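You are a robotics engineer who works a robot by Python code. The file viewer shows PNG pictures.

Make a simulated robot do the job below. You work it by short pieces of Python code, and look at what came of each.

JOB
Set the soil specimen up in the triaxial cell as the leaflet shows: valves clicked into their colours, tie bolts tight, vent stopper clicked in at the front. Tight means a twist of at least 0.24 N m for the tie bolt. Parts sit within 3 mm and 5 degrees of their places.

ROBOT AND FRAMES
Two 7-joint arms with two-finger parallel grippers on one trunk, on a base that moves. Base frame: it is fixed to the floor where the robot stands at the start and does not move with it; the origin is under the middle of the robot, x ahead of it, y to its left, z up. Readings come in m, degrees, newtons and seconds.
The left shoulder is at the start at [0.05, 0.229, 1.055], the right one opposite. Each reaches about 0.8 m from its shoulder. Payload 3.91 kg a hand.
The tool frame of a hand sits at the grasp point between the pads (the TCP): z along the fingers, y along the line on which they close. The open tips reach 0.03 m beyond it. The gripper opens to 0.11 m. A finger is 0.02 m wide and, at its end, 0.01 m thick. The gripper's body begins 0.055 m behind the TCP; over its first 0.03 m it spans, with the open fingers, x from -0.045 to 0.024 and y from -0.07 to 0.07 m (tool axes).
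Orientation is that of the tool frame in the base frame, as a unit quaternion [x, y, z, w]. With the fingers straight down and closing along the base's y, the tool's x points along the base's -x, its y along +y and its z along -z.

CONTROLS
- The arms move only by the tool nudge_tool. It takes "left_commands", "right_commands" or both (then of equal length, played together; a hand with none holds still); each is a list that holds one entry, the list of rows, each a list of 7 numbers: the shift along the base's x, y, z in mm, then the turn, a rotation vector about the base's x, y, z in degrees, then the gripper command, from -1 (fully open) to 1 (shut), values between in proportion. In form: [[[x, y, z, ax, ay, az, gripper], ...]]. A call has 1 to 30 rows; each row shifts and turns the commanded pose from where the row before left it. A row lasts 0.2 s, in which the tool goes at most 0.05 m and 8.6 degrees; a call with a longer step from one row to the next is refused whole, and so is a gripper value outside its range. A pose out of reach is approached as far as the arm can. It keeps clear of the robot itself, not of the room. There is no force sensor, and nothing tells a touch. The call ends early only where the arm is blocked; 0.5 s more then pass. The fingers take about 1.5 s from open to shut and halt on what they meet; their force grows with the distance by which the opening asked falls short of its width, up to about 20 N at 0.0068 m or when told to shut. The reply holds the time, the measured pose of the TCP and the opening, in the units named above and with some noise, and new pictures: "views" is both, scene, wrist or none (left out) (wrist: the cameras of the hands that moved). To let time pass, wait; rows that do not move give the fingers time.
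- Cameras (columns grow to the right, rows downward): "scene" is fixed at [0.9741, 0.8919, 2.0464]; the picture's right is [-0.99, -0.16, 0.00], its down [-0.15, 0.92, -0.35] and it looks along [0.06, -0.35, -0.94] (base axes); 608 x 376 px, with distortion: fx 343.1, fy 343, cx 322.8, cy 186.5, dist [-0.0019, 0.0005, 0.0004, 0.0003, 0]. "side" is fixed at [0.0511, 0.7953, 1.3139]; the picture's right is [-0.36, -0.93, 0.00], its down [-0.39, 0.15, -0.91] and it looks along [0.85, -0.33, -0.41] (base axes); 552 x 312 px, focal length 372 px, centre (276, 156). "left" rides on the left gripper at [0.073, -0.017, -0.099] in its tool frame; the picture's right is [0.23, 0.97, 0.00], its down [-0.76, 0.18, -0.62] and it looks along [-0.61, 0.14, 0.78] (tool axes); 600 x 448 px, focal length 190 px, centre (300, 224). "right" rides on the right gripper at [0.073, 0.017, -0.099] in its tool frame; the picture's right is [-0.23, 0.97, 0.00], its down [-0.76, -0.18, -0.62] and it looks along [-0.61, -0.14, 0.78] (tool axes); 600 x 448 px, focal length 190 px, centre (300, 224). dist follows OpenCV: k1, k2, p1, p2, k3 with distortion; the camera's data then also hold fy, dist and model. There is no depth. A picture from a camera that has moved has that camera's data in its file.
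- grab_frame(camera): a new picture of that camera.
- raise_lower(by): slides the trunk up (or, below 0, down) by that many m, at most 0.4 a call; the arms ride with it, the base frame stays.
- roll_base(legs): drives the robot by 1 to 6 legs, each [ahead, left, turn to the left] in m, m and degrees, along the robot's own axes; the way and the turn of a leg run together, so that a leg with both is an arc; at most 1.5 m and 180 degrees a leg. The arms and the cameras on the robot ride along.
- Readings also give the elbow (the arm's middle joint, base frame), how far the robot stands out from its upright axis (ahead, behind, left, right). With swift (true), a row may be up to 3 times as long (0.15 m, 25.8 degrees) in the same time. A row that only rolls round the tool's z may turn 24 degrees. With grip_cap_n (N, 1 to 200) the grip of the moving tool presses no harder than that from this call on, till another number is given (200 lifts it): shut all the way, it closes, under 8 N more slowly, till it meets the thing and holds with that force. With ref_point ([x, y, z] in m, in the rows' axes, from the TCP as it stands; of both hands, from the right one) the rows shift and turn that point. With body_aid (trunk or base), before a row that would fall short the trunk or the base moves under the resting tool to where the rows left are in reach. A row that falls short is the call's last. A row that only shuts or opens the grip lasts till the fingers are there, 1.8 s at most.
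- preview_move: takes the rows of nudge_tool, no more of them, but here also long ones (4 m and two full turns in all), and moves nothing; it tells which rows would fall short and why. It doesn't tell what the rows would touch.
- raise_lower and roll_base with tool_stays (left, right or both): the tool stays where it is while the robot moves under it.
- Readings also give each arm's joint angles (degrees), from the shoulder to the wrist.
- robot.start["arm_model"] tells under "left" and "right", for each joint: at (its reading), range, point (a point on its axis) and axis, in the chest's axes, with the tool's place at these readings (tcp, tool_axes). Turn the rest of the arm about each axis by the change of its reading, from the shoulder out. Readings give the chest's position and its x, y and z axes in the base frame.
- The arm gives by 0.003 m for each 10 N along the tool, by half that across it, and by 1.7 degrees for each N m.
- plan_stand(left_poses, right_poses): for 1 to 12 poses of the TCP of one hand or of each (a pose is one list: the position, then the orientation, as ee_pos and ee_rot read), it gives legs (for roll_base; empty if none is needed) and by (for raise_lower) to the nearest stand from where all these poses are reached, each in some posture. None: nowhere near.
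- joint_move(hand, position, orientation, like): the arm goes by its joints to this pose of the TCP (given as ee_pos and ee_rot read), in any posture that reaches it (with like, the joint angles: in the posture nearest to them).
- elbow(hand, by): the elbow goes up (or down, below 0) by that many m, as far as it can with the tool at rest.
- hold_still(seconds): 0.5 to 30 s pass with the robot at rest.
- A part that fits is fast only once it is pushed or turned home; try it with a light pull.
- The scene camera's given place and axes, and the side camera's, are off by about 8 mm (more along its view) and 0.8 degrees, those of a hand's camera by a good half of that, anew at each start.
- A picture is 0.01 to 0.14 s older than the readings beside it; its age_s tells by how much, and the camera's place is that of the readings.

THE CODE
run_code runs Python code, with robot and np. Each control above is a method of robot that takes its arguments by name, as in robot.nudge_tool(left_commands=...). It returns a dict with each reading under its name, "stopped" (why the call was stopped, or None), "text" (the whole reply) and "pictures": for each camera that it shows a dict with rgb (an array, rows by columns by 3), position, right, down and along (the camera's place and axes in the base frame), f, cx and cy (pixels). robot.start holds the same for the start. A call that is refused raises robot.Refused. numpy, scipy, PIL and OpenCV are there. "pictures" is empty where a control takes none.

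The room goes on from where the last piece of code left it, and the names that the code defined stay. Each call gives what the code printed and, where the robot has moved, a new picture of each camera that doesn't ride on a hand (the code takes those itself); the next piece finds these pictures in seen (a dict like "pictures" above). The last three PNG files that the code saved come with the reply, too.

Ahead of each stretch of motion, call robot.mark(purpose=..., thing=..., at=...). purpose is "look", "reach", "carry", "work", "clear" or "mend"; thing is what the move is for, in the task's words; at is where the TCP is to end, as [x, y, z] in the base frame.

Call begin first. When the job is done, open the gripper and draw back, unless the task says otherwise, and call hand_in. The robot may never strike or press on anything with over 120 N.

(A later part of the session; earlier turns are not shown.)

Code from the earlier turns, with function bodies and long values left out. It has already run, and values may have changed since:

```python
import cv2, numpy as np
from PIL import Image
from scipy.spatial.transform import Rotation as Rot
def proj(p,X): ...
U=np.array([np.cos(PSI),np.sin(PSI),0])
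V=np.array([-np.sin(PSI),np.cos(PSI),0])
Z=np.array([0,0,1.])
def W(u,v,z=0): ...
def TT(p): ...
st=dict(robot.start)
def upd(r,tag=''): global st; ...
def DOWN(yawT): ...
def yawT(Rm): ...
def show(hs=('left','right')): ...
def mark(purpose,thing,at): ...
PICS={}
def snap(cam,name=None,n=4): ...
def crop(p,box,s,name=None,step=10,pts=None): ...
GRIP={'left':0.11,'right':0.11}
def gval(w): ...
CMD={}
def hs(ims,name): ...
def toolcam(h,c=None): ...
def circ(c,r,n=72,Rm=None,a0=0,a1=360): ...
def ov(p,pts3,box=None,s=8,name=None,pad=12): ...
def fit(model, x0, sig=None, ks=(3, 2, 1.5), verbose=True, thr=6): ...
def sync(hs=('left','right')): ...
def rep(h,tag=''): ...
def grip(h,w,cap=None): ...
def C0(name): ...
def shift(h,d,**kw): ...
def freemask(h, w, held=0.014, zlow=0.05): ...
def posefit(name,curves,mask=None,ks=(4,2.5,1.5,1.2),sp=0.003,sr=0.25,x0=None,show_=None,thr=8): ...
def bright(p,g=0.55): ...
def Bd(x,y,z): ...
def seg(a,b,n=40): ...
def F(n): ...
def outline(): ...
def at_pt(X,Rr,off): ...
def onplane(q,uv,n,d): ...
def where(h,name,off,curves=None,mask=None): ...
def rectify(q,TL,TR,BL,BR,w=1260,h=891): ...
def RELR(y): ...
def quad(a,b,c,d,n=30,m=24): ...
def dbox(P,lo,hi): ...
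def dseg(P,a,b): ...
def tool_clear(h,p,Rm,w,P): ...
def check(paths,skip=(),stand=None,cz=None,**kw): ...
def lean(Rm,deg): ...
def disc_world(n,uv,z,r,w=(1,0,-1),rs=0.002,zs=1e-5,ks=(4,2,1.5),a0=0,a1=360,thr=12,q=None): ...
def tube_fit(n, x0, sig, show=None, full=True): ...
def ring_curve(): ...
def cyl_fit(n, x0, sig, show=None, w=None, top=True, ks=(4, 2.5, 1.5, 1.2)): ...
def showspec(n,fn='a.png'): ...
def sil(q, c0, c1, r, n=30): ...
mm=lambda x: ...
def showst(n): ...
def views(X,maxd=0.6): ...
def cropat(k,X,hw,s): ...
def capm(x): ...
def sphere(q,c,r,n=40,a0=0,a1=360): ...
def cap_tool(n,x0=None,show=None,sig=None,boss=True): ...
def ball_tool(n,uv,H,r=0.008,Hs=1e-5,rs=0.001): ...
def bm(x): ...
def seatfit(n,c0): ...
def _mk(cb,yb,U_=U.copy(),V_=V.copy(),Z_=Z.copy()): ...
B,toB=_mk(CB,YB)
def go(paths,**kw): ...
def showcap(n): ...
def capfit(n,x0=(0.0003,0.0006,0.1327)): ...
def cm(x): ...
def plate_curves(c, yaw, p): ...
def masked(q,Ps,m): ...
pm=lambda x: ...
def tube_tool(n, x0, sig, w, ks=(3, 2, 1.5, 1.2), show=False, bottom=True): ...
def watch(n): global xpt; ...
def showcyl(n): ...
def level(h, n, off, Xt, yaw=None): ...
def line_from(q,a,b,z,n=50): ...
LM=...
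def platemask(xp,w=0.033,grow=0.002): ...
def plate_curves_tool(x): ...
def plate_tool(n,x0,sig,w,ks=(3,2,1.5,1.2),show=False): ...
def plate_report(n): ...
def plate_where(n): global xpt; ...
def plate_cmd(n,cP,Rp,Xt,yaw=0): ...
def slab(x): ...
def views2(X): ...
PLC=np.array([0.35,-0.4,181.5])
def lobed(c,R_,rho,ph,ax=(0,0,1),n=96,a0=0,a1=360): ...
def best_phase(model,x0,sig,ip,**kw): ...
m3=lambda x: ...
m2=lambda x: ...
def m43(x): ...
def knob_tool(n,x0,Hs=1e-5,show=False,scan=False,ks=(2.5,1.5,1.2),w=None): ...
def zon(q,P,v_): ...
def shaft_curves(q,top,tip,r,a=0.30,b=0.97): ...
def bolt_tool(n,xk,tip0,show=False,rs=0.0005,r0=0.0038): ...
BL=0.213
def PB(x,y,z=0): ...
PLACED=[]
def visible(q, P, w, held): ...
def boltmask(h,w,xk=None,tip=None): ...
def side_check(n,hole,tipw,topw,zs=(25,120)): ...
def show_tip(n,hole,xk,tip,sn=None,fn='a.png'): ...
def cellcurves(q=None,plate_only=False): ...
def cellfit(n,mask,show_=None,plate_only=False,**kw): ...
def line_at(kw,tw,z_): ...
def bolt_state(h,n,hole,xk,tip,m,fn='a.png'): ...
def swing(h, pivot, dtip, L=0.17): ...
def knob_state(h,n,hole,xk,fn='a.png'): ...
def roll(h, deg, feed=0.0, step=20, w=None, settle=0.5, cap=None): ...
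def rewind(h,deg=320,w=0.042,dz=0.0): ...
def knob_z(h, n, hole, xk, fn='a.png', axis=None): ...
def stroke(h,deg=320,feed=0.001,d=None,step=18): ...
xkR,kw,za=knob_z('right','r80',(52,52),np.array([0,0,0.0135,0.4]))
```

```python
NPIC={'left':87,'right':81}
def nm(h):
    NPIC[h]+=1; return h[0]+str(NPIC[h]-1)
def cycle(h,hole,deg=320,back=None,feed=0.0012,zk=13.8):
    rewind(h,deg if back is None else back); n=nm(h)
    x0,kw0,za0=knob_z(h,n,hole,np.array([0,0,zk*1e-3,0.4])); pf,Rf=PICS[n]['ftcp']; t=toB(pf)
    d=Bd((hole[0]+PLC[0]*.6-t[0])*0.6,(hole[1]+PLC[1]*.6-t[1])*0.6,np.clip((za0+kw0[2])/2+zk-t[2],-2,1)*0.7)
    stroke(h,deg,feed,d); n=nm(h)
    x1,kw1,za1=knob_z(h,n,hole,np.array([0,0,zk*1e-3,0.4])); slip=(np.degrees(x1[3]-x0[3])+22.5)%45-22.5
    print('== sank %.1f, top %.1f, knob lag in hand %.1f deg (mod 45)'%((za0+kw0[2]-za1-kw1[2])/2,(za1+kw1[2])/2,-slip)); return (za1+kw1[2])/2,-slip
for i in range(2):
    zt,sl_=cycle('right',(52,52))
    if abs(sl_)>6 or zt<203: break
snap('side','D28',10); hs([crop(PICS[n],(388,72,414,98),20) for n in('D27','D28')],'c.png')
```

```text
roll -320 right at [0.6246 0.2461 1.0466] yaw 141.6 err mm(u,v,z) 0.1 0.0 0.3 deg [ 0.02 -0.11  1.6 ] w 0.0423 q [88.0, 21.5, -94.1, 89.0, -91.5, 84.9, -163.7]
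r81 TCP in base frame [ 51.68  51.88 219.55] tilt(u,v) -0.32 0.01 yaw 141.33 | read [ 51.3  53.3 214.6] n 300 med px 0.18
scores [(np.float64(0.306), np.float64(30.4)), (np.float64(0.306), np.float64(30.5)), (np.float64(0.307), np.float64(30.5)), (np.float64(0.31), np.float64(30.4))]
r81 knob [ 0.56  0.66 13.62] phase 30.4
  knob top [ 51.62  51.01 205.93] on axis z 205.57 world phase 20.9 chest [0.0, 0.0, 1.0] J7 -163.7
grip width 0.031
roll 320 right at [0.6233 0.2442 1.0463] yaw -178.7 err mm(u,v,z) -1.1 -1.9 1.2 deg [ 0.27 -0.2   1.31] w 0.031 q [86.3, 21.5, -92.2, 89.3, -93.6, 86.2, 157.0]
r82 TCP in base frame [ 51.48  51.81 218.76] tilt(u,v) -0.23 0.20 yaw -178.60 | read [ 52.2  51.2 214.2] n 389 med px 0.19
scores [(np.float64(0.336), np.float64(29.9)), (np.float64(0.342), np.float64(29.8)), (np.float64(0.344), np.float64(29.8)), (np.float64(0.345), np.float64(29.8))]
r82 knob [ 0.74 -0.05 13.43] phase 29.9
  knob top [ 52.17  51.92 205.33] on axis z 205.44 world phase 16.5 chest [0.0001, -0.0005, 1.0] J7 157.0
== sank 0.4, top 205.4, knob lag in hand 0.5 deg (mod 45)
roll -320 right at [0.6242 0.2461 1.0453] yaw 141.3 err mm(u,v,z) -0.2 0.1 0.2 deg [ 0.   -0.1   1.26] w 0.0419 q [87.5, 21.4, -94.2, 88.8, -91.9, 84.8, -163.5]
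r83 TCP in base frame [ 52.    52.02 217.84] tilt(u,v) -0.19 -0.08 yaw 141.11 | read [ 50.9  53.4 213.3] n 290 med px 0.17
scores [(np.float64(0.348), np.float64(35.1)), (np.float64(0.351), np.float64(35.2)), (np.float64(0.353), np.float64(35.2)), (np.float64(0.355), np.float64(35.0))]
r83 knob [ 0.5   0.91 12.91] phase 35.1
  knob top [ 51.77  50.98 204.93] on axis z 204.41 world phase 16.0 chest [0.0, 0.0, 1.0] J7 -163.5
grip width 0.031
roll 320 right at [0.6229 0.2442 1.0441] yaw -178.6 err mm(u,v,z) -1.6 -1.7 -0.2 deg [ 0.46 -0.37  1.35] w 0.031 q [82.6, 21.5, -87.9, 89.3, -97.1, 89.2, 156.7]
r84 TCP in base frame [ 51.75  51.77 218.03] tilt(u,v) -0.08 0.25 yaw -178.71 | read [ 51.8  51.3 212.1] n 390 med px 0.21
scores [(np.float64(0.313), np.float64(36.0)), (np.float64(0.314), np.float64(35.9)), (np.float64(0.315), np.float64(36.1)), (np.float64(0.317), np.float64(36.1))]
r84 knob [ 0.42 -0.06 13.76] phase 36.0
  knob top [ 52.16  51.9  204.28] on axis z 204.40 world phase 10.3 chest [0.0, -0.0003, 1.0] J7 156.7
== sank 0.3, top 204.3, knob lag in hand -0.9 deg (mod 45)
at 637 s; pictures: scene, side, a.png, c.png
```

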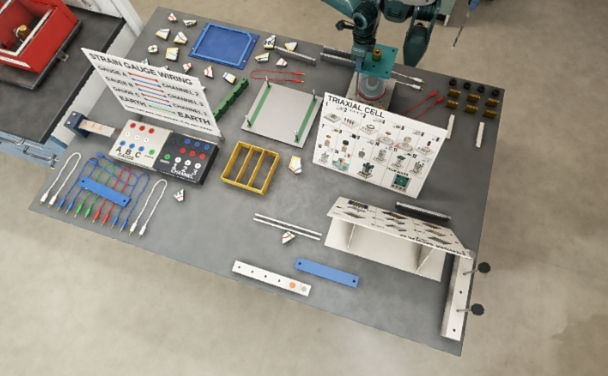

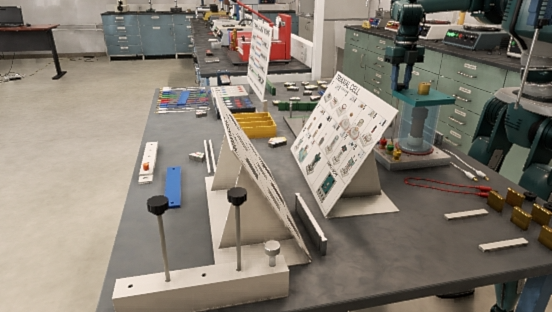

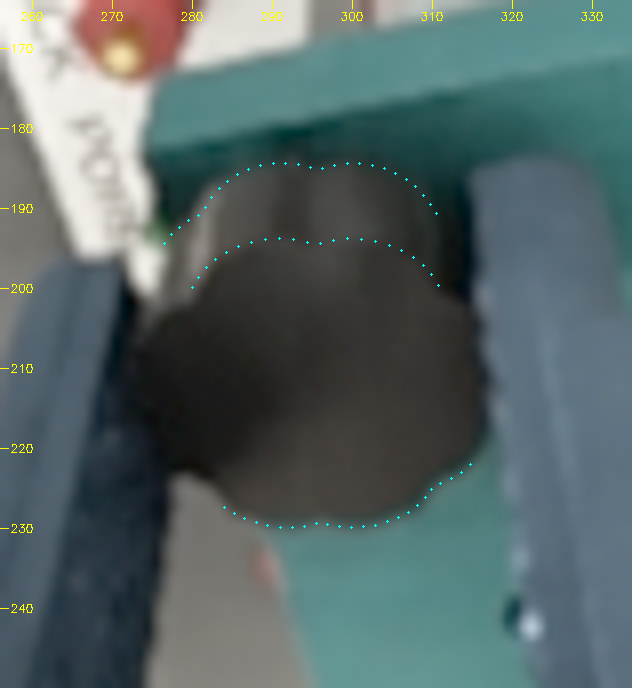

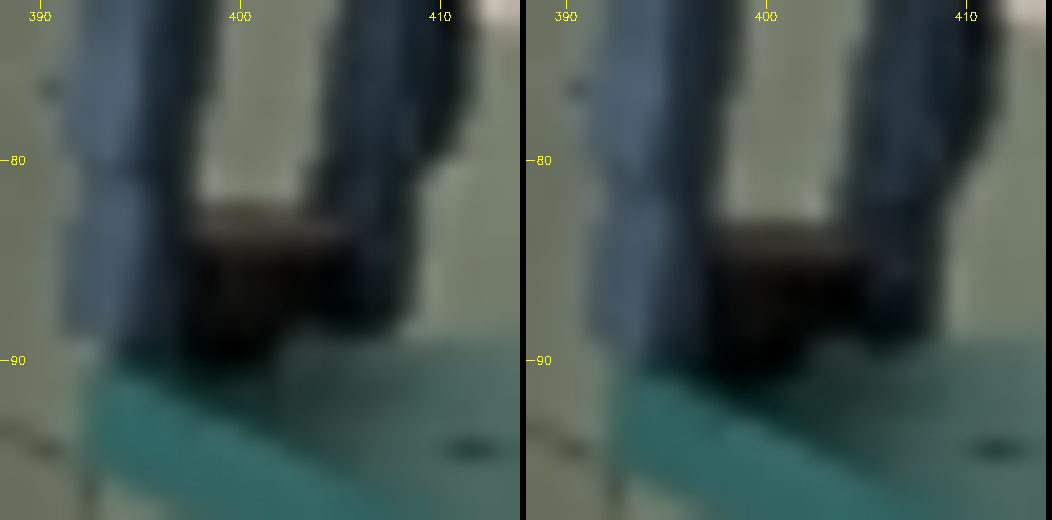

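```python
for i in range(2):
    zt,sl_=cycle('right',(52,52),feed=0.001)
    if abs(sl_)>6 or zt<202.6: break
snap('side','D29',10); hs([crop(PICS[n],(385,72,460,112),10) for n in('D28','D29')],'c.png')
```

```text
roll -320 right at [0.6228 0.2457 1.044 ] yaw 141.3 err mm(u,v,z) -1.8 -0.2 -0.3 deg [-0.05  0.02  1.34] w 0.042 q [86.6, 21.5, -93.6, 89.1, -93.0, 84.8, -163.3]
r85 TCP in base frame [ 51.32  51.26 217.23] tilt(u,v) -0.28 0.09 yaw 141.03 | read [ 49.5  53.  212.1] n 299 med px 0.18
scores [(np.float64(0.284), np.float64(39.7)), (np.float64(0.285), np.float64(39.7)), (np.float64(0.286), np.float64(39.7)), (np.float64(0.287), np.float64(39.7))]
r85 knob [ 0.37 -0.1  13.68] phase 39.7
  knob top [ 51.61  51.13 203.55] on axis z 203.31 world phase 11.3 chest [-0.0001, 0.0002, 1.0] J7 -163.3
grip width 0.0303
roll 320 right at [0.6235 0.2444 1.0432] yaw -178.4 err mm(u,v,z) -1.5 -1.8 -0.1 deg [ 0.21 -0.16  1.61] w 0.0302 q [83.3, 21.6, -88.5, 89.3, -96.3, 88.8, 156.4]
r86 TCP in base frame [ 51.72  51.93 215.88] tilt(u,v) -0.04 0.08 yaw -178.36 | read [ 52.4  51.5 211.2] n 352 med px 0.24
scores [(np.float64(0.319), np.float64(38.1)), (np.float64(0.319), np.float64(38.1)), (np.float64(0.32), np.float64(38.6)), (np.float64(0.324), np.float64(38.6))]
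r86 knob [ 0.47  0.04 12.73] phase 38.1
  knob top [ 52.18  51.93 203.15] on axis z 203.24 world phase 8.5 chest [0.0, -0.0003, 1.0] J7 156.4
== sank 0.2, top 203.2, knob lag in hand 1.6 deg (mod 45)
roll -320 right at [0.6239 0.2458 1.0434] yaw 141.5 err mm(u,v,z) -1.2 -0.4 0.0 deg [ 0.01 -0.27  1.5 ] w 0.0421 q [87.1, 21.4, -94.3, 88.9, -92.4, 84.5, -163.5]
r87 TCP in base frame [ 51.79  54.3  215.49] tilt(u,v) -0.11 -0.43 yaw 140.96 | read [ 50.6  53.1 211.4] n 168 med px 0.29
scores [(np.float64(0.306), np.float64(43.0)), (np.float64(0.306), np.float64(43.0)), (np.float64(0.306), np.float64(43.0)), (np.float64(0.307), np.float64(43.0))]
r87 knob [ 0.19  0.7  13.53] phase 43.0
  knob top [ 51.47  53.53 201.96] on axis z 204.62 world phase 8.0 chest [0.0, 0.0001, 1.0] J7 -163.5
grip width 0.0312
roll 320 right at [0.6229 0.2444 1.0443] yaw -178.0 err mm(u,v,z) -2.4 -0.3 1.2 deg [ 0.39 -0.2   2.  ] w 0.0312 q [83.4, 21.7, -88.3, 89.6, -96.3, 89.0, 156.1]
r88 TCP in base frame [ 51.25  52.18 216.19] tilt(u,v) 0.00 0.14 yaw -178.25 | read [ 51.8  51.5 212.2] n 347 med px 0.24
scores [(np.float64(0.342), np.float64(13.3)), (np.float64(0.342), np.float64(13.3)), (np.float64(0.345), np.float64(13.3)), (np.float64(0.347), np.float64(13.3))]
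r88 knob [ 0.85 -0.01 13.23] phase 13.3
  knob top [ 52.1   52.24 202.96] on axis z 203.28 world phase 33.5 chest [-0.0001, 0.0002, 1.0] J7 156.1
== sank 0.2, top 203.1, knob lag in hand -15.3 deg (mod 45)
at 656 s; pictures: scene, side, a.png, c.png
```

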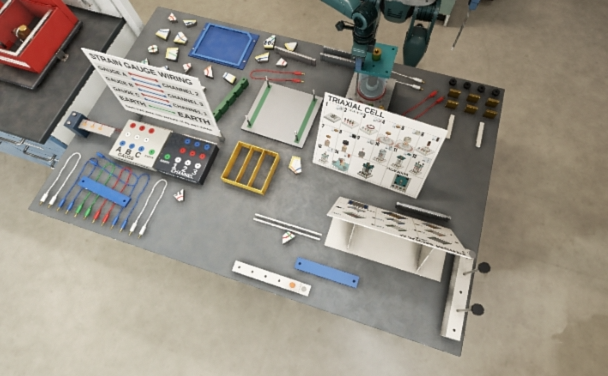

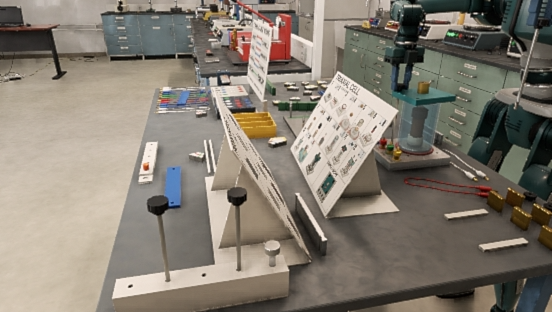

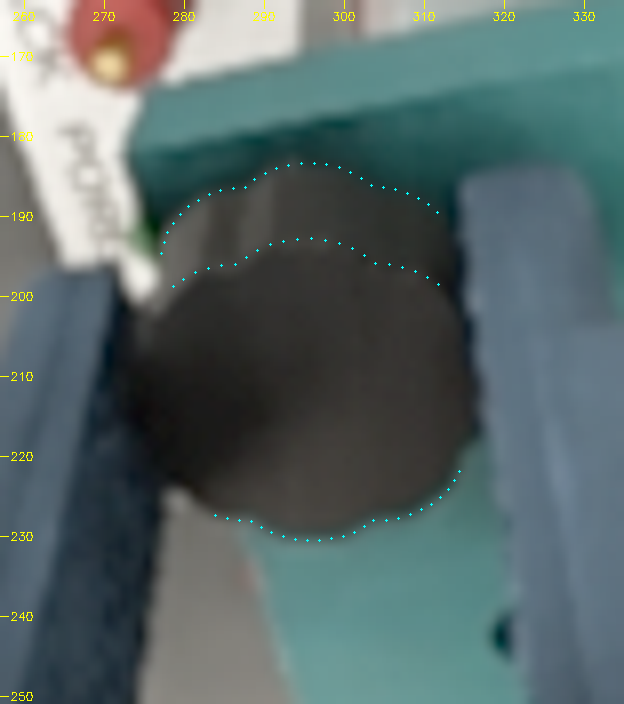

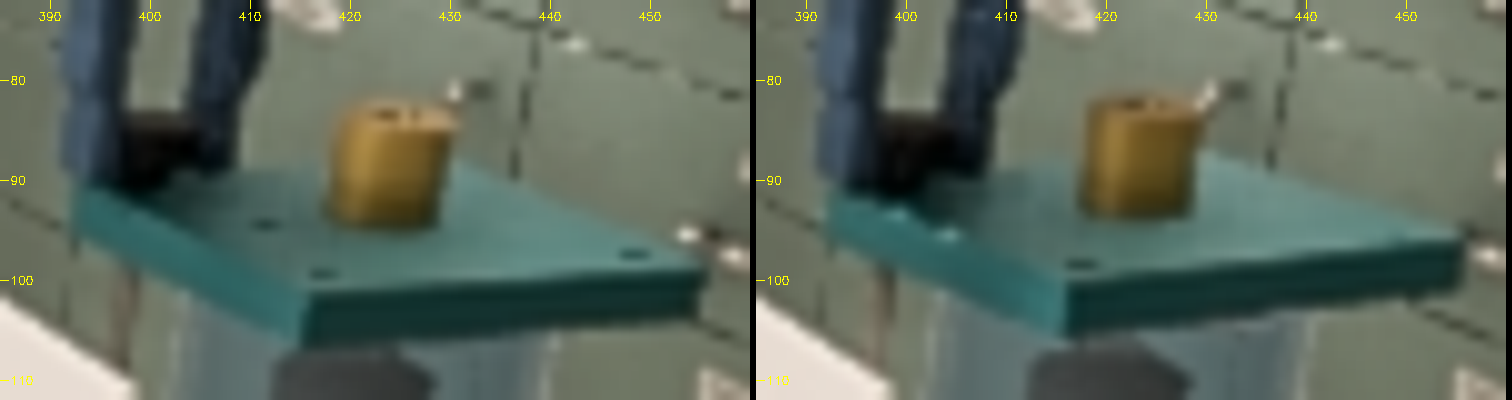

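```python
def plate_side(n,show=None,x0=None):
    q=C0(n); s_=66.85
    def mm(x):
        Rt=Rot.from_rotvec(U*x[3]+V*x[4]); c=PB(0,0)+Bd(*(x[:3]*1e3)); T_=lambda a,b,z_: c+Rt.apply(Bd(a,b,z_))
        E=[((-s_,s_-5),(-s_,-s_+5)),((-s_+5,s_),(20,s_))]
        return [(q,seg(T_(*a,z_),T_(*b,z_),40)) for a,b in E for z_ in(0,-17)]+[(q,seg(T_(-s_+5,-s_,0),T_(30,-s_,0),30)),(q,seg(T_(-s_,-s_,-3),T_(-s_,-s_,-14),8))]+[(q,P) for P in sil(q,T_(0,0,8),T_(0,0,28),0.0172,10)]
    x=fit(mm,np.zeros(5) if x0 is None else x0,[.001,.001,.003,.05,.05],ks=(4,3,2,1.5,1.2),thr=3,verbose=False); print(n,'plate shift',(x[:3]*1e3).round(2),'tilt about u,v',np.degrees(x[3:]).round(2))
    if show: ov(q,[P for _,P in mm(x)],(385,72,462,115),14,show)
    return x
for n in('D18','D26','D27','D28'): plate_side(n)
xs29=plate_side('D29','a.png',np.array([0.0005,0.0005,0.003,-0.04,0.04]))
def plate_hand(n,hole,xk,x0=None,show=None):
    keep=dict(PICS[n]); h=PICS[n]['cam']; q=C0(n); m=boltmask(h,PICS[n]['w'],xk,None); cs=[]
    for P in outline()+LM+[circ(B(i*52,j*52),0.0042,24) for i in(-1,1) for j in(-1,1) if (i*52,j*52)!=tuple(hole) and (i*52,j*52) not in PLACED]:
        idx=np.flatnonzero(visible(q,P,0,0)); cs+=[P[run] for run in np.split(idx,np.flatnonzero(np.diff(idx)>1)+1) if len(run)>5]
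    posefit(n,cs,mask=m); q=F(n); e,r_=cellcurves(q,True); Ps=e+r_; oks=masked(q,Ps,m); c=PB(0,0)
    mm=lambda x:[(q,(c+Bd(*(x[:3]*1e3))+Rot.from_rotvec(U*x[3]+V*x[4]+Z*x[5]).apply(P-c))[o]) for P,o in zip(Ps,oks) if o.sum()>5]
    x=fit(mm,np.zeros(6) if x0 is None else x0,[.002,.002,.003,.05,.05,.02],ks=(5,3,2,1.5,1.2),thr=5,verbose=False); print('  plate shift',(x[:3]*1e3).round(2),'turn about u,v,z',np.degrees(x[3:]).round(2))
    if show: crop(q,(100,0,500,300),3.5,show,20,proj(q,np.vstack([P for _,P in mm(x)])))
    return x
xk0=np.array([0,0,0.0135,0.4])
plate_hand('r84',(52,52),xk0); plate_hand('r86',(52,52),xk0,np.array([0,0,0.002,-0.03,0.03,0])); plate_hand('r88',(52,52),xk0,np.array([0,0,0.003,-0.04,0.04,0]),'b.png');
```

```text
D18 plate shift [0.61 0.61 0.25] tilt about u,v [-0.14 -0.36]
D26 plate shift [0.56 0.59 0.5 ] tilt about u,v [-0.09 -0.57]
D27 plate shift [0.61 0.61 0.44] tilt about u,v [-0.16 -0.55]
D28 plate shift [0.55 0.59 0.44] tilt about u,v [-0.07 -0.49]
D29 plate shift [0.85 1.12 3.46] tilt about u,v [-2.19  2.06]
r84 TCP in base frame [ 51.19  51.12 217.99] tilt(u,v) 0.07 0.37 yaw -178.64 | read [ 51.8  51.3 212.1] n 278 med px 0.20
  plate shift [-0.26 -0.73 -0.17] turn about u,v,z [ 0.39 -0.54  0.26]
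r86 TCP in base frame [ 52.02  51.34 216.47] tilt(u,v) -0.11 0.20 yaw -178.22 | read [ 52.4  51.5 211.2] n 282 med px 0.20
  plate shift [1.15 0.1  3.06] turn about u,v,z [-1.37  1.68  0.91]
r88 TCP in base frame [ 51.32  51.08 216.88] tilt(u,v) -0.02 0.37 yaw -178.05 | read [ 51.8  51.5 212.2] n 282 med px 0.20
  plate shift [1.08 0.18 3.15] turn about u,v,z [-2.21  1.5   1.36]
at 656 s; pictures: a.png, b.png
```

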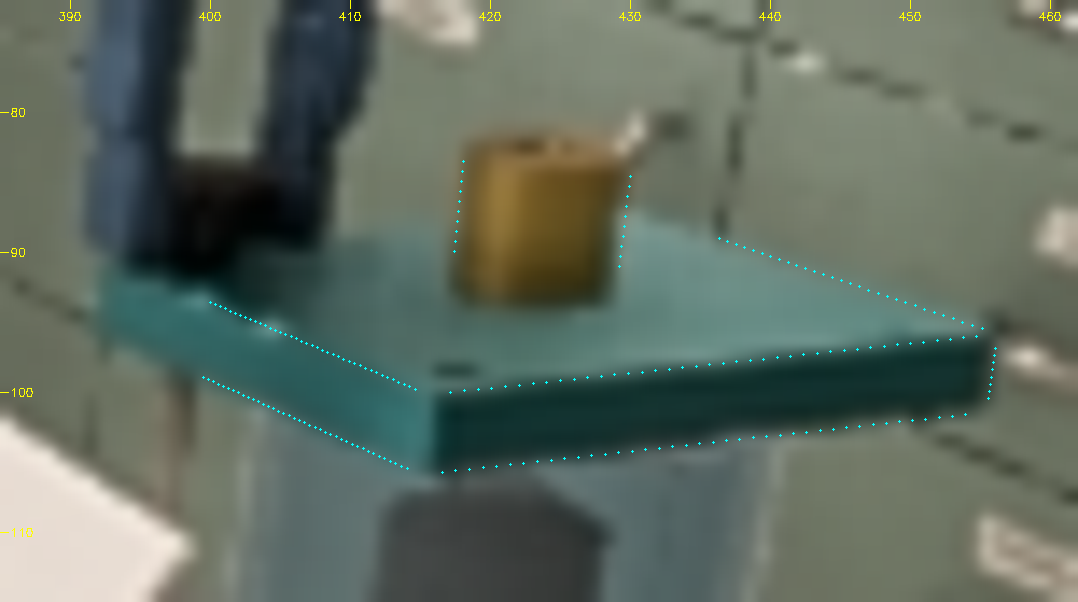

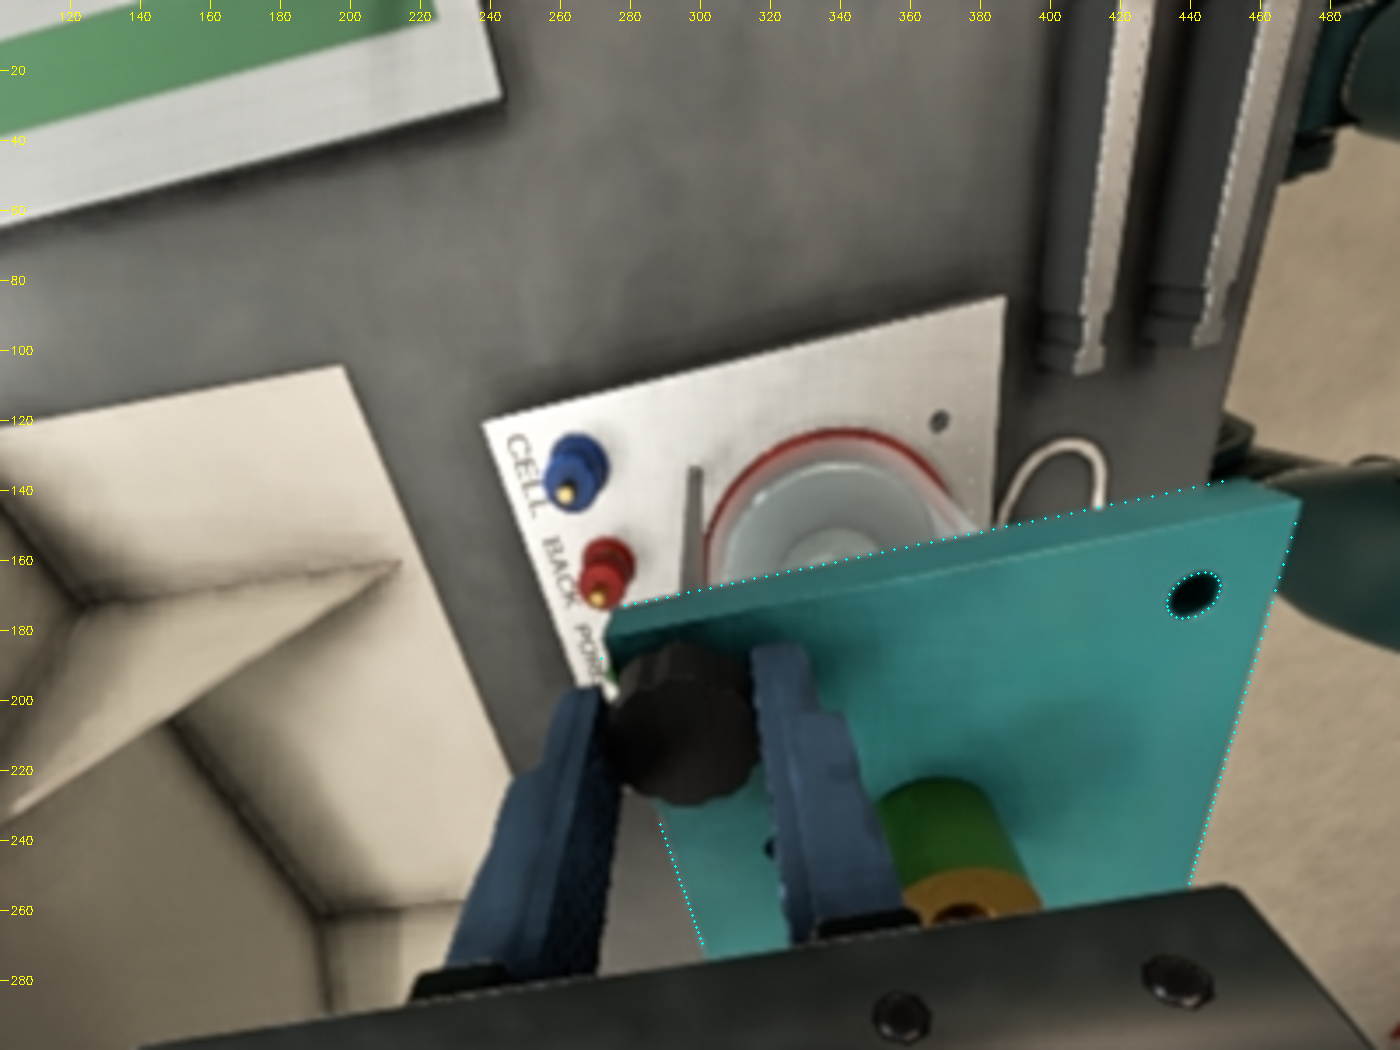

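```python
mark('mend','tie bolt',B(52,52,217))
roll('right',-190,feed=-0.0005,step=12)
n=nm('right'); x1,kw1,za1=knob_z('right',n,(52,52),np.array([0,0,0.0135,0.4]))
plate_hand(n,(52,52),xk0,show='b.png')
snap('side','D30',10); plate_side('D30','c.png');
```

```text
roll -190 right at [0.624  0.2446 1.0439] yaw 11.5 err mm(u,v,z) -1.3 -0.1 0.4 deg [-0.29 -0.14  1.5 ] w 0.0309 q [85.7, 21.7, -91.2, 89.1, -93.5, 87.0, -33.7]
r89 TCP in base frame [ 52.03  51.61 217.07] tilt(u,v) -0.20 -0.41 yaw 10.74 | read [ 50.8  57.5 211.9] n 292 med px 0.29
scores [(np.float64(0.289), np.float64(15.7)), (np.float64(0.291), np.float64(15.5)), (np.float64(0.291), np.float64(15.5)), (np.float64(0.294), np.float64(15.6))]
r89 knob [ 0.06 -0.11 14.2 ] phase 15.7
  knob top [ 51.94  51.39 202.87] on axis z 202.53 world phase 40.1 chest [0.0001, 0.0002, 1.0] J7 -33.7
r89 TCP in base frame [ 50.89  51.14 219.54] tilt(u,v) -0.26 -0.37 yaw 11.52 | read [ 50.8  57.5 211.9] n 88 med px 0.06
  plate shift [-0.45 -1.12  2.27] turn about u,v,z [-0.22  0.09  0.92]
D30 plate shift [0.62 0.38 0.48] tilt about u,v [-0.24 -0.49]
at 660 s; pictures: scene, side, a.png, b.png, c.png
```

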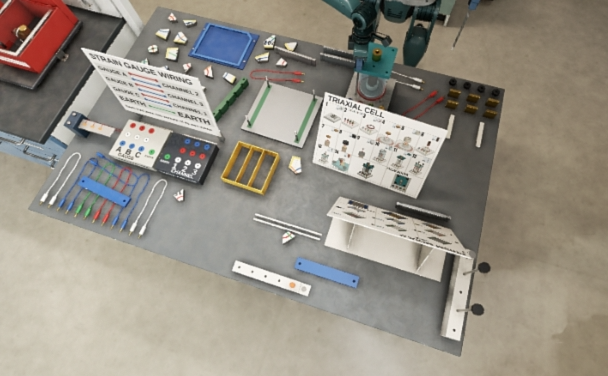

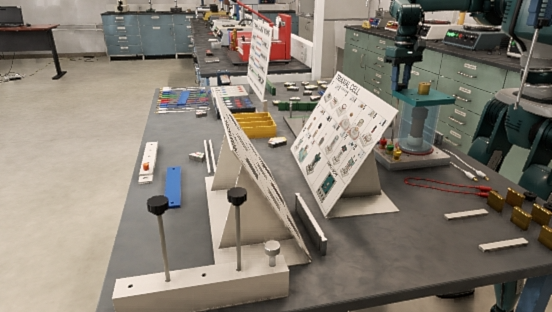

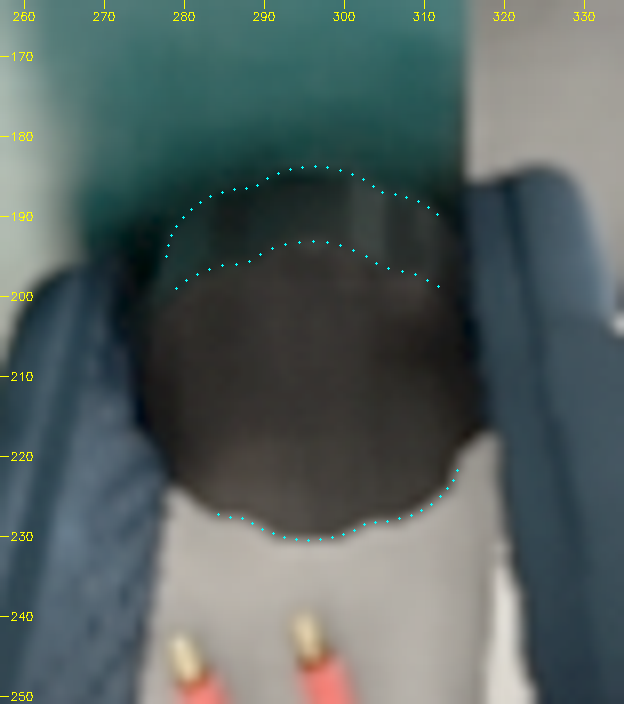

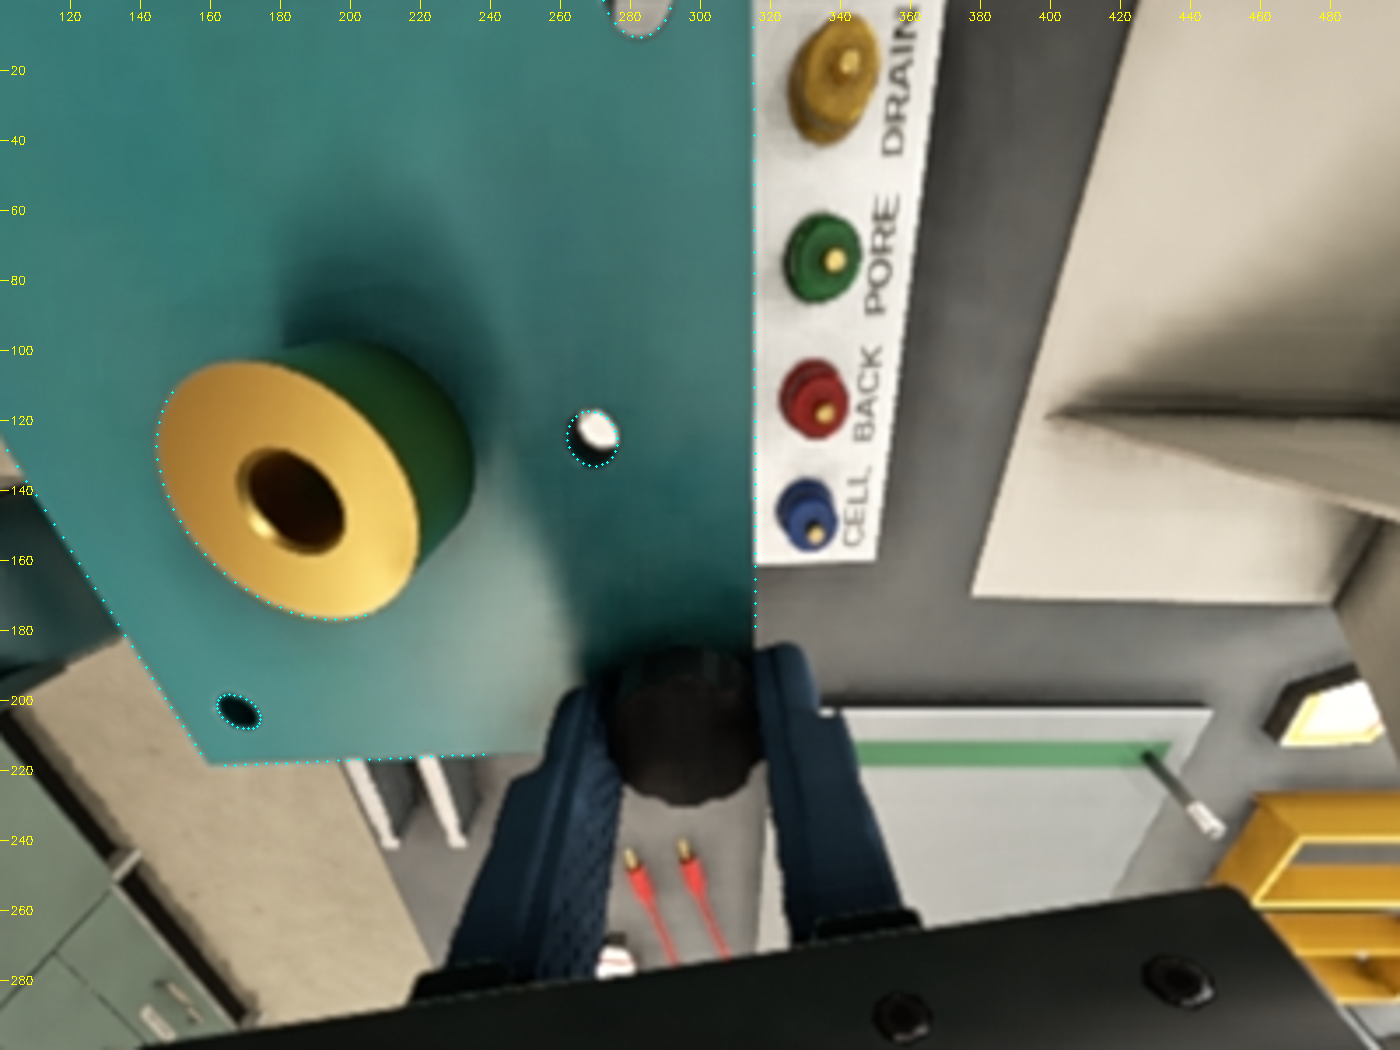

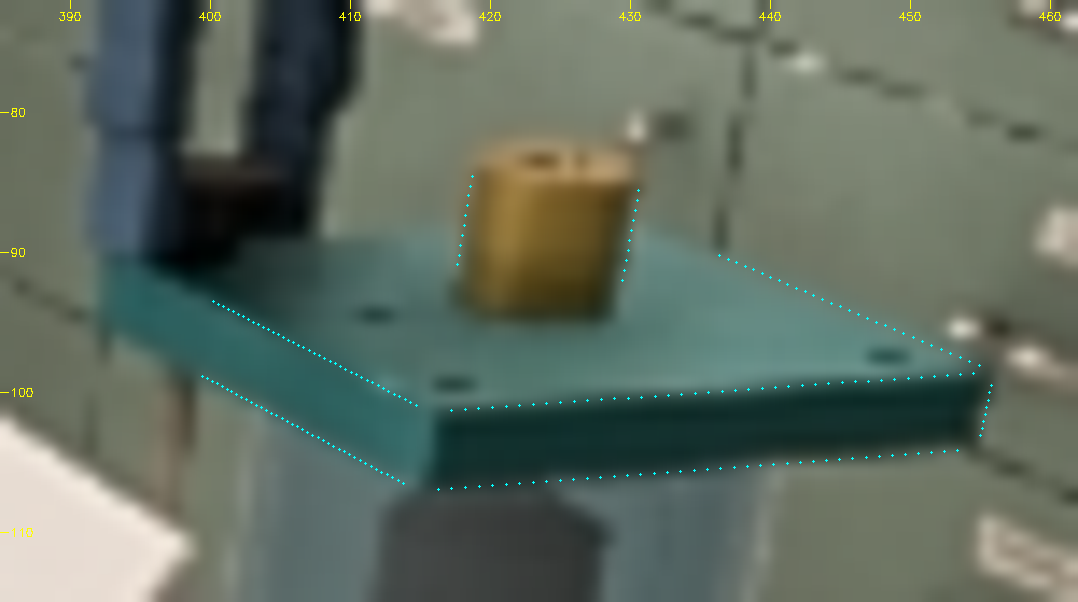

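```python
PLACED.append((52,52)); NE_CMD=CMD['right']
parkR=W(0.81,0.20,1.13)
mark('clear','tie bolt',parkR)
grip('right',0.044)
p=CMD['right'][0]
go({'right':[(p+Z*0.04,None,0.044),(W(0.70,0.23,1.11),DOWN(45),0.044)]},v=0.03,settle=0,rad=0.02,quiet=True)
xkL=np.array([-0.0009,0.00025,0.01755,np.radians(23.5)]); tipL=np.array([0.0006,-0.00024,xkL[2]+BL])
def upright(yaw,xk,tip):
    a=tip-xk[:3]; a/=np.linalg.norm(a); return DOWN(yaw)*Rot.from_rotvec(np.cross(a,[0,0,1.]))
Rl=upright(342,xkL,tipL); tgt=at_pt(PB(-51.3,-53,5.5),Rl,tipL); print(TT(tgt)); assert abs(tgt[2]-1.244)<0.003
p=CMD['left'][0]
pathL={'left':[((p+tgt)/2*[1,1,0]+Z*1.262,DOWN(260)),(tgt*[1,1,0]+Z*1.26,DOWN(335)),(tgt,Rl)]}; check(pathL)
mark('carry','tie bolt',B(-52,-52,222))
go({**pathL,'right':[(parkR,DOWN(90),0.044)]},v=0.036,wv=8.2,rad=0.02)
n=nm('left'); snap('left',n,6); xx=knob_tool(n,xkL,Hs=0.003); mBL=boltmask('left',0.031,xkL,tipL)
_bm=boltmask
def plate_hand(n,hole,mask,x0=None,show=None):
    h=PICS[n]['cam']; q=C0(n); cs=[]
    for P in outline()+LM+[circ(B(i*52,j*52),0.0042,24) for i in(-1,1) for j in(-1,1) if (i*52,j*52)!=tuple(hole) and (i*52,j*52) not in PLACED]:
        idx=np.flatnonzero(visible(q,P,0,0)); cs+=[P[run] for run in np.split(idx,np.flatnonzero(np.diff(idx)>1)+1) if len(run)>5]
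    posefit(n,cs,mask=mask); q=F(n); e,r_=cellcurves(q,True); Ps=e+r_; oks=masked(q,Ps,mask); c=PB(0,0)
    mm=lambda x:[(q,(c+Bd(*(x[:3]*1e3))+Rot.from_rotvec(U*x[3]+V*x[4]+Z*x[5]).apply(P-c))[o]) for P,o in zip(Ps,oks) if o.sum()>5]
    x=fit(mm,np.zeros(6) if x0 is None else x0,[.002,.002,.003,.002,.002,.02],ks=(4,3,2,1.5,1.2),thr=5,verbose=False); print('  plate shift',(x[:3]*1e3).round(2),'turn about u,v,z',np.degrees(x[3:]).round(2))
    if show: crop(q,(150,0,450,260),4,show,20,proj(q,np.vstack([P for _,P in mm(x)]+cs)))
    return x,lambda a,b,z_=0: c+Bd(*(x[:3]*1e3))+Rot.from_rotvec(U*x[3]+V*x[4]+Z*x[5]).apply(Bd(a,b,z_))
xp_,PP_=plate_hand(n,(-52,-52),mBL,show='b.png'); pf,Rf=PICS[n]['ftcp']
print('hole',toB(PP_(-52,-52)).round(2),'NE hole',toB(PP_(52,52)).round(2),'tip',toB(pf+Rf.apply(tipL)).round(2),'knob',toB(pf+Rf.apply(xkL[:3])).round(2))
snap('side','D31',10)
hs([crop(bright(PICS[n],0.7),(285,112,317,152),16),crop(PICS['D31'],(432,72,464,112),16)],'a.png')
```

```text
grip right at [0.6225 0.2434 1.0422] yaw 11.7 err mm(u,v,z) -2.8 -1.3 -1.4 deg [-0.29 -0.09  1.67] w 0.0436 q [85.6, 21.6, -91.3, 89.3, -93.5, 86.9, -33.6]
[0.5203 0.1362 1.2442]
left ik err 0 end q [ 127.   24. -103.  105.  -56.   85.  148.] elbow [0.233 0.045 1.449] []
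22 rows left at [0.5213 0.1372 1.2435] yaw -18.5 err mm(u,v,z) 1.1 1.1 -0.6 deg [ 0.09  0.08 -0.52] w 0.0313 q [125.8, 24.4, -101.5, 106.5, -57.7, 85.0, 148.7]
22 rows right at [0.8103 0.199  1.1288] yaw 91.7 err mm(u,v,z) 0.3 -1.0 -1.2 deg [ 0.06 -0.23  1.7 ] w 0.0436 q [91.6, 55.4, -84.8, 110.3, -87.0, 96.0, -126.3]
l87 knob [-0.27  0.08 16.1 ] phase 23.0
l87 TCP in base frame [-50.32 -55.42 414.6 ] tilt(u,v) 0.49 0.16 yaw -18.58 | read [-52.3 -53.6 420.1] n 228 med px 0.16
  plate shift [ 1.67 -0.39 -1.61] turn about u,v,z [0.01 0.01 0.84]
hole [-49.21 -53.55 179.88] NE hole [ 53.24  51.97 179.89] tip [-49.   -54.81 184.05] knob [-49.24 -55.42 397.06]
at 667 s; pictures: scene, side, b.png, a.png
```

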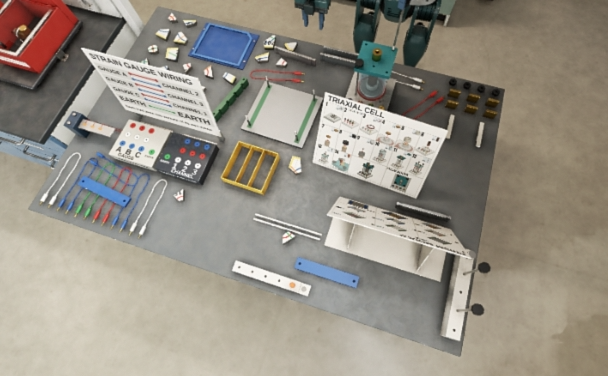

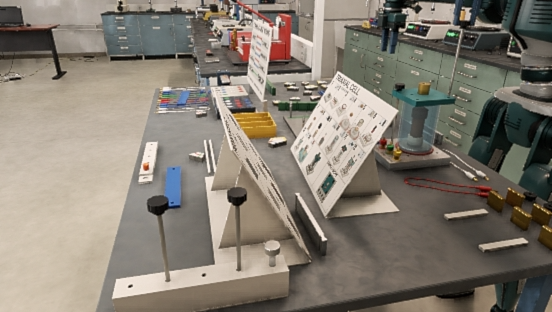

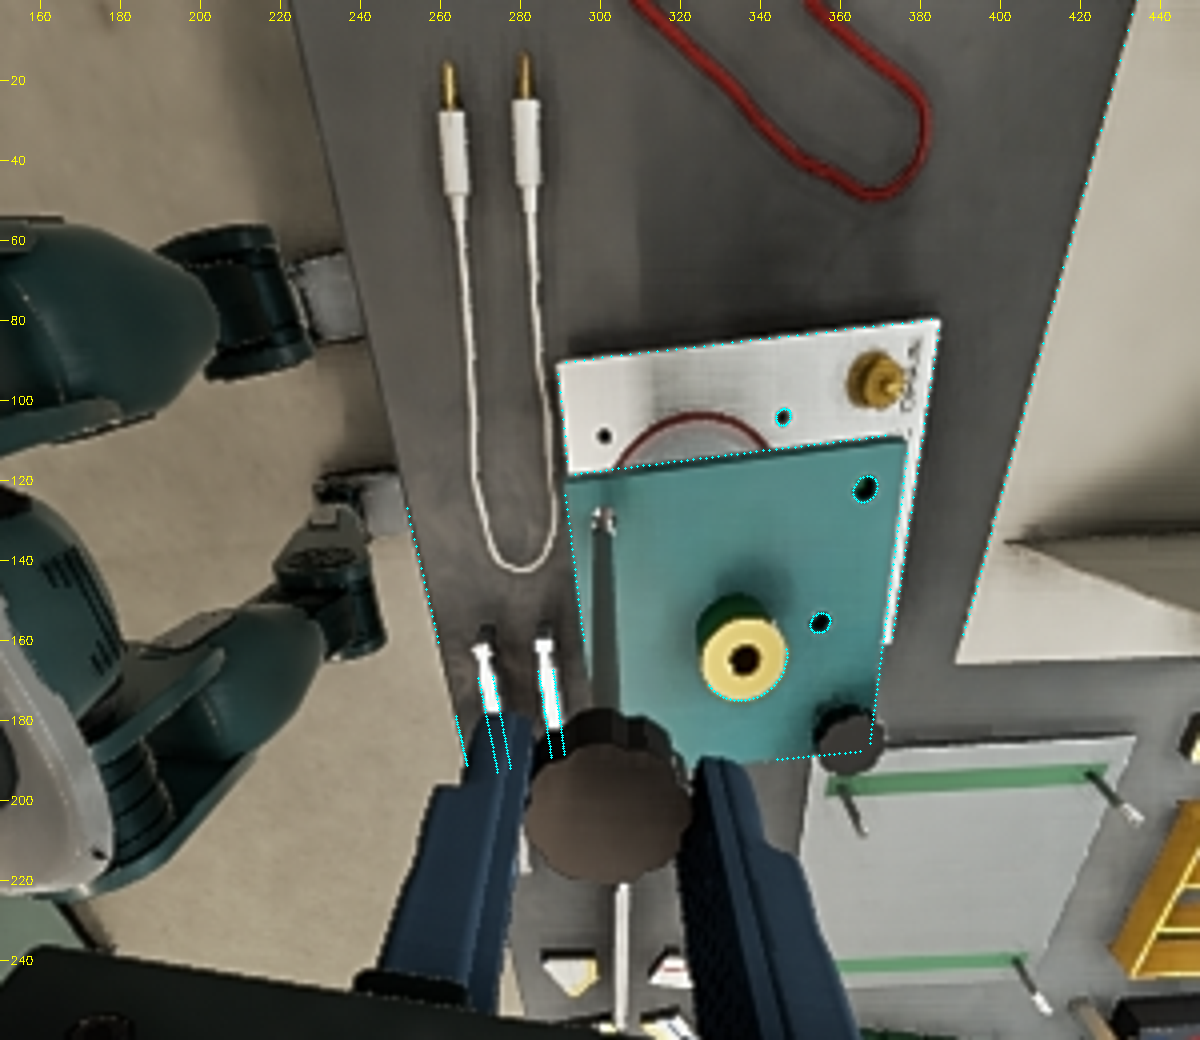

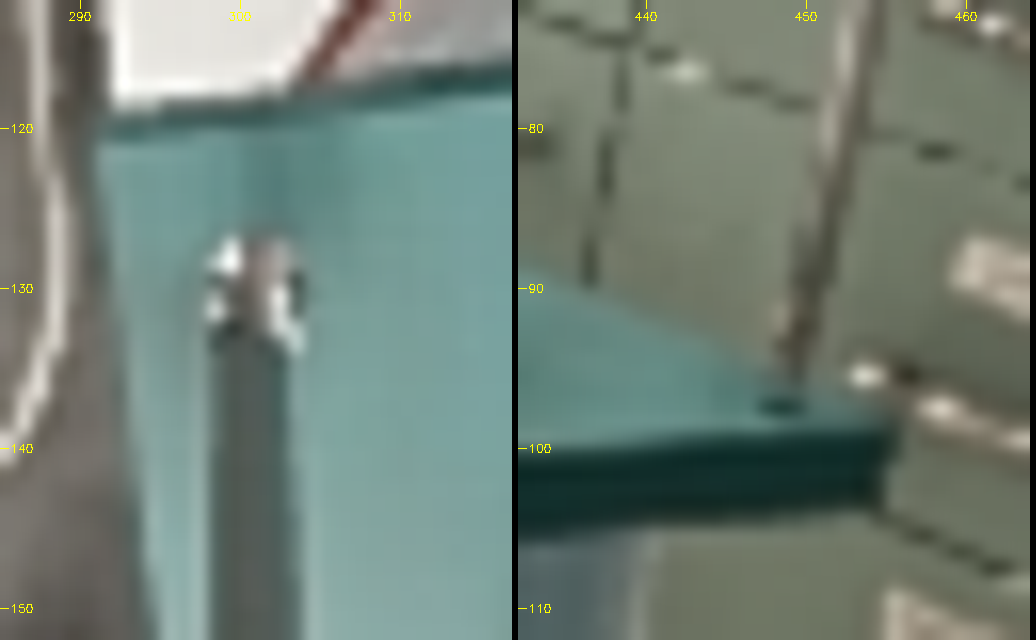

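```python
PLC=np.array([0.35,-0.55,181.5]); PLY=np.radians(0.85)
def PB(x,y,z=0):
    c,s=np.cos(PLY),np.sin(PLY); return B(PLC[0]+c*x-s*y,PLC[1]+s*x+c*y,PLC[2]+z)
pf,Rf=cellfit(n,mBL); tw=toB(pf+Rf.apply(tipL)); hw_=toB(PB(-52,-52)); print('tip',tw.round(2),'hole',hw_.round(2),'knob',toB(pf+Rf.apply(xkL[:3])).round(2))
d=(hw_-tw)[:2]; assert np.linalg.norm(d)<2.5
p=CMD['left'][0]
go({'left':[(p+Bd(d[0],d[1],-1),),(p+Bd(d[0],d[1],-8.5),)]},v=0.003,rad=0.0004)
n=nm('left'); snap('left',n,6); snap('side','D32',10); pf,Rf=cellfit(n,mBL); tw=toB(pf+Rf.apply(tipL)); kw=toB(pf+Rf.apply(xkL[:3])); print('tip',tw.round(2),'knob',kw.round(2),'chest',st['chest axes'][2]); knob_tool(n,xkL,Hs=0.003)
show_tip(n,(-52,-52),xkL,tipL,'D32')
```

```text
l87 TCP in base frame [-53.47 -54.45 415.54] tilt(u,v) 0.88 0.02 yaw -18.67 | read [-52.3 -53.6 420.1] n 409 med px 0.14
tip [-50.58 -54.4  185.  ] hole [-50.87 -53.32 181.5 ] knob [-52.27 -54.5  398.  ]
5 rows left at [0.5193 0.1361 1.234 ] yaw -18.7 err mm(u,v,z) -0.7 -1.2 -1.7 deg [ 0.11  0.05 -0.71] w 0.0313 q [125.1, 24.6, -102.1, 107.3, -58.7, 84.1, 148.8]
l88 TCP in base frame [-54.44 -53.58 406.56] tilt(u,v) 0.84 0.06 yaw -18.79 | read [-54.4 -54.7 410.6] n 379 med px 0.14
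tip [-51.7  -53.4  176.03] knob [-53.25 -53.62 389.03] chest [0.0, 0.0, 1.0]
l88 knob [-0.36  0.15 16.3 ] phase 22.7
at 669 s; pictures: scene, side, a.png
```

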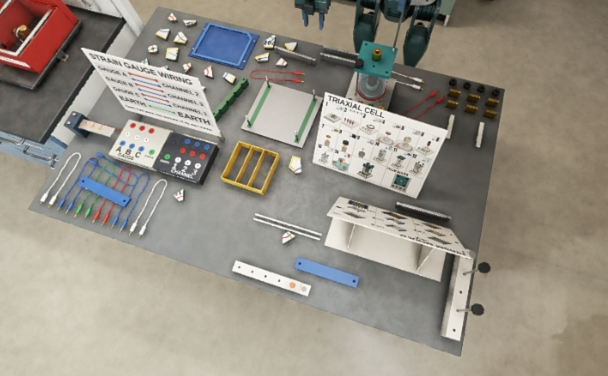

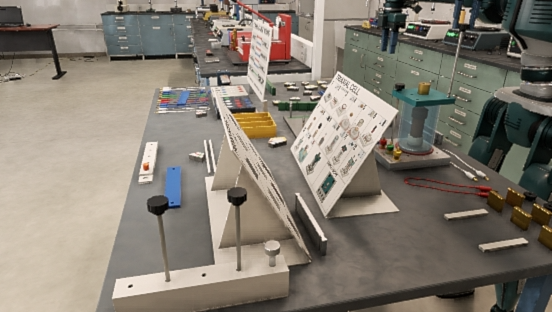

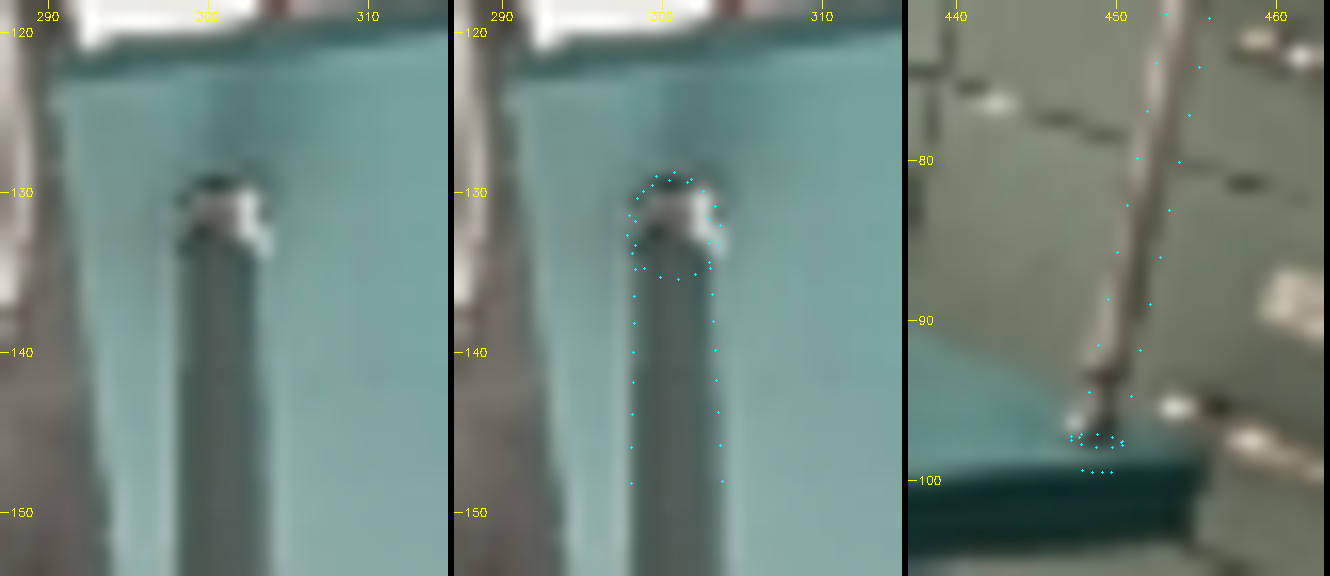

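```python
shift('left',Bd(1.2,0.3,-115),v=0.016)
n=nm('left'); kw,tw=bolt_state('left',n,(-52,-52),xkL,tipL,mBL); knob_tool(n,xkL,Hs=0.003)
xp_,PP_=plate_hand(n,(-52,-52),mBL,show='b.png'); pf,Rf=PICS[n]['ftcp']
print('hole',toB(PP_(-52,-52)).round(2),'NE hole',toB(PP_(52,52)).round(2),'tip',toB(pf+Rf.apply(tipL)).round(2),'knob',toB(pf+Rf.apply(xkL[:3])).round(2))
```

```text
9 rows left at [0.5222 0.1369 1.1203] yaw -18.7 err mm(u,v,z) 1.1 -0.7 -0.3 deg [ 0.2   0.15 -0.72] w 0.0313 q [115.8, 22.6, -111.6, 113.5, -71.7, 70.9, 154.4]
l89 TCP in base frame [-51.61 -54.21 291.93] tilt(u,v) 0.77 0.19 yaw -18.74 | read [-51.4 -53.9 296.9] n 345 med px 0.15
  knob [-50.44 -54.21 274.39] tip [-49.14 -53.49  61.39] at plate [-49.82 -53.87] chest [-0.0001, 0.0001, 1.0]
l89 knob [-0.71  0.3  17.16] phase 23.2
l89 TCP in base frame [-49.39 -54.63 291.85] tilt(u,v) 0.38 0.24 yaw -18.62 | read [-51.4 -53.9 296.9] n 169 med px 0.09
  plate shift [ 1.49 -0.11 -0.67] turn about u,v,z [0.13 0.06 0.04]
hole [-50.12 -52.7  180.77] NE hole [ 53.8   51.38 180.9 ] tip [-48.51 -53.69  61.31] knob [-48.34 -54.61 274.31]
at 671 s; pictures: scene, side, a.png, b.png
```

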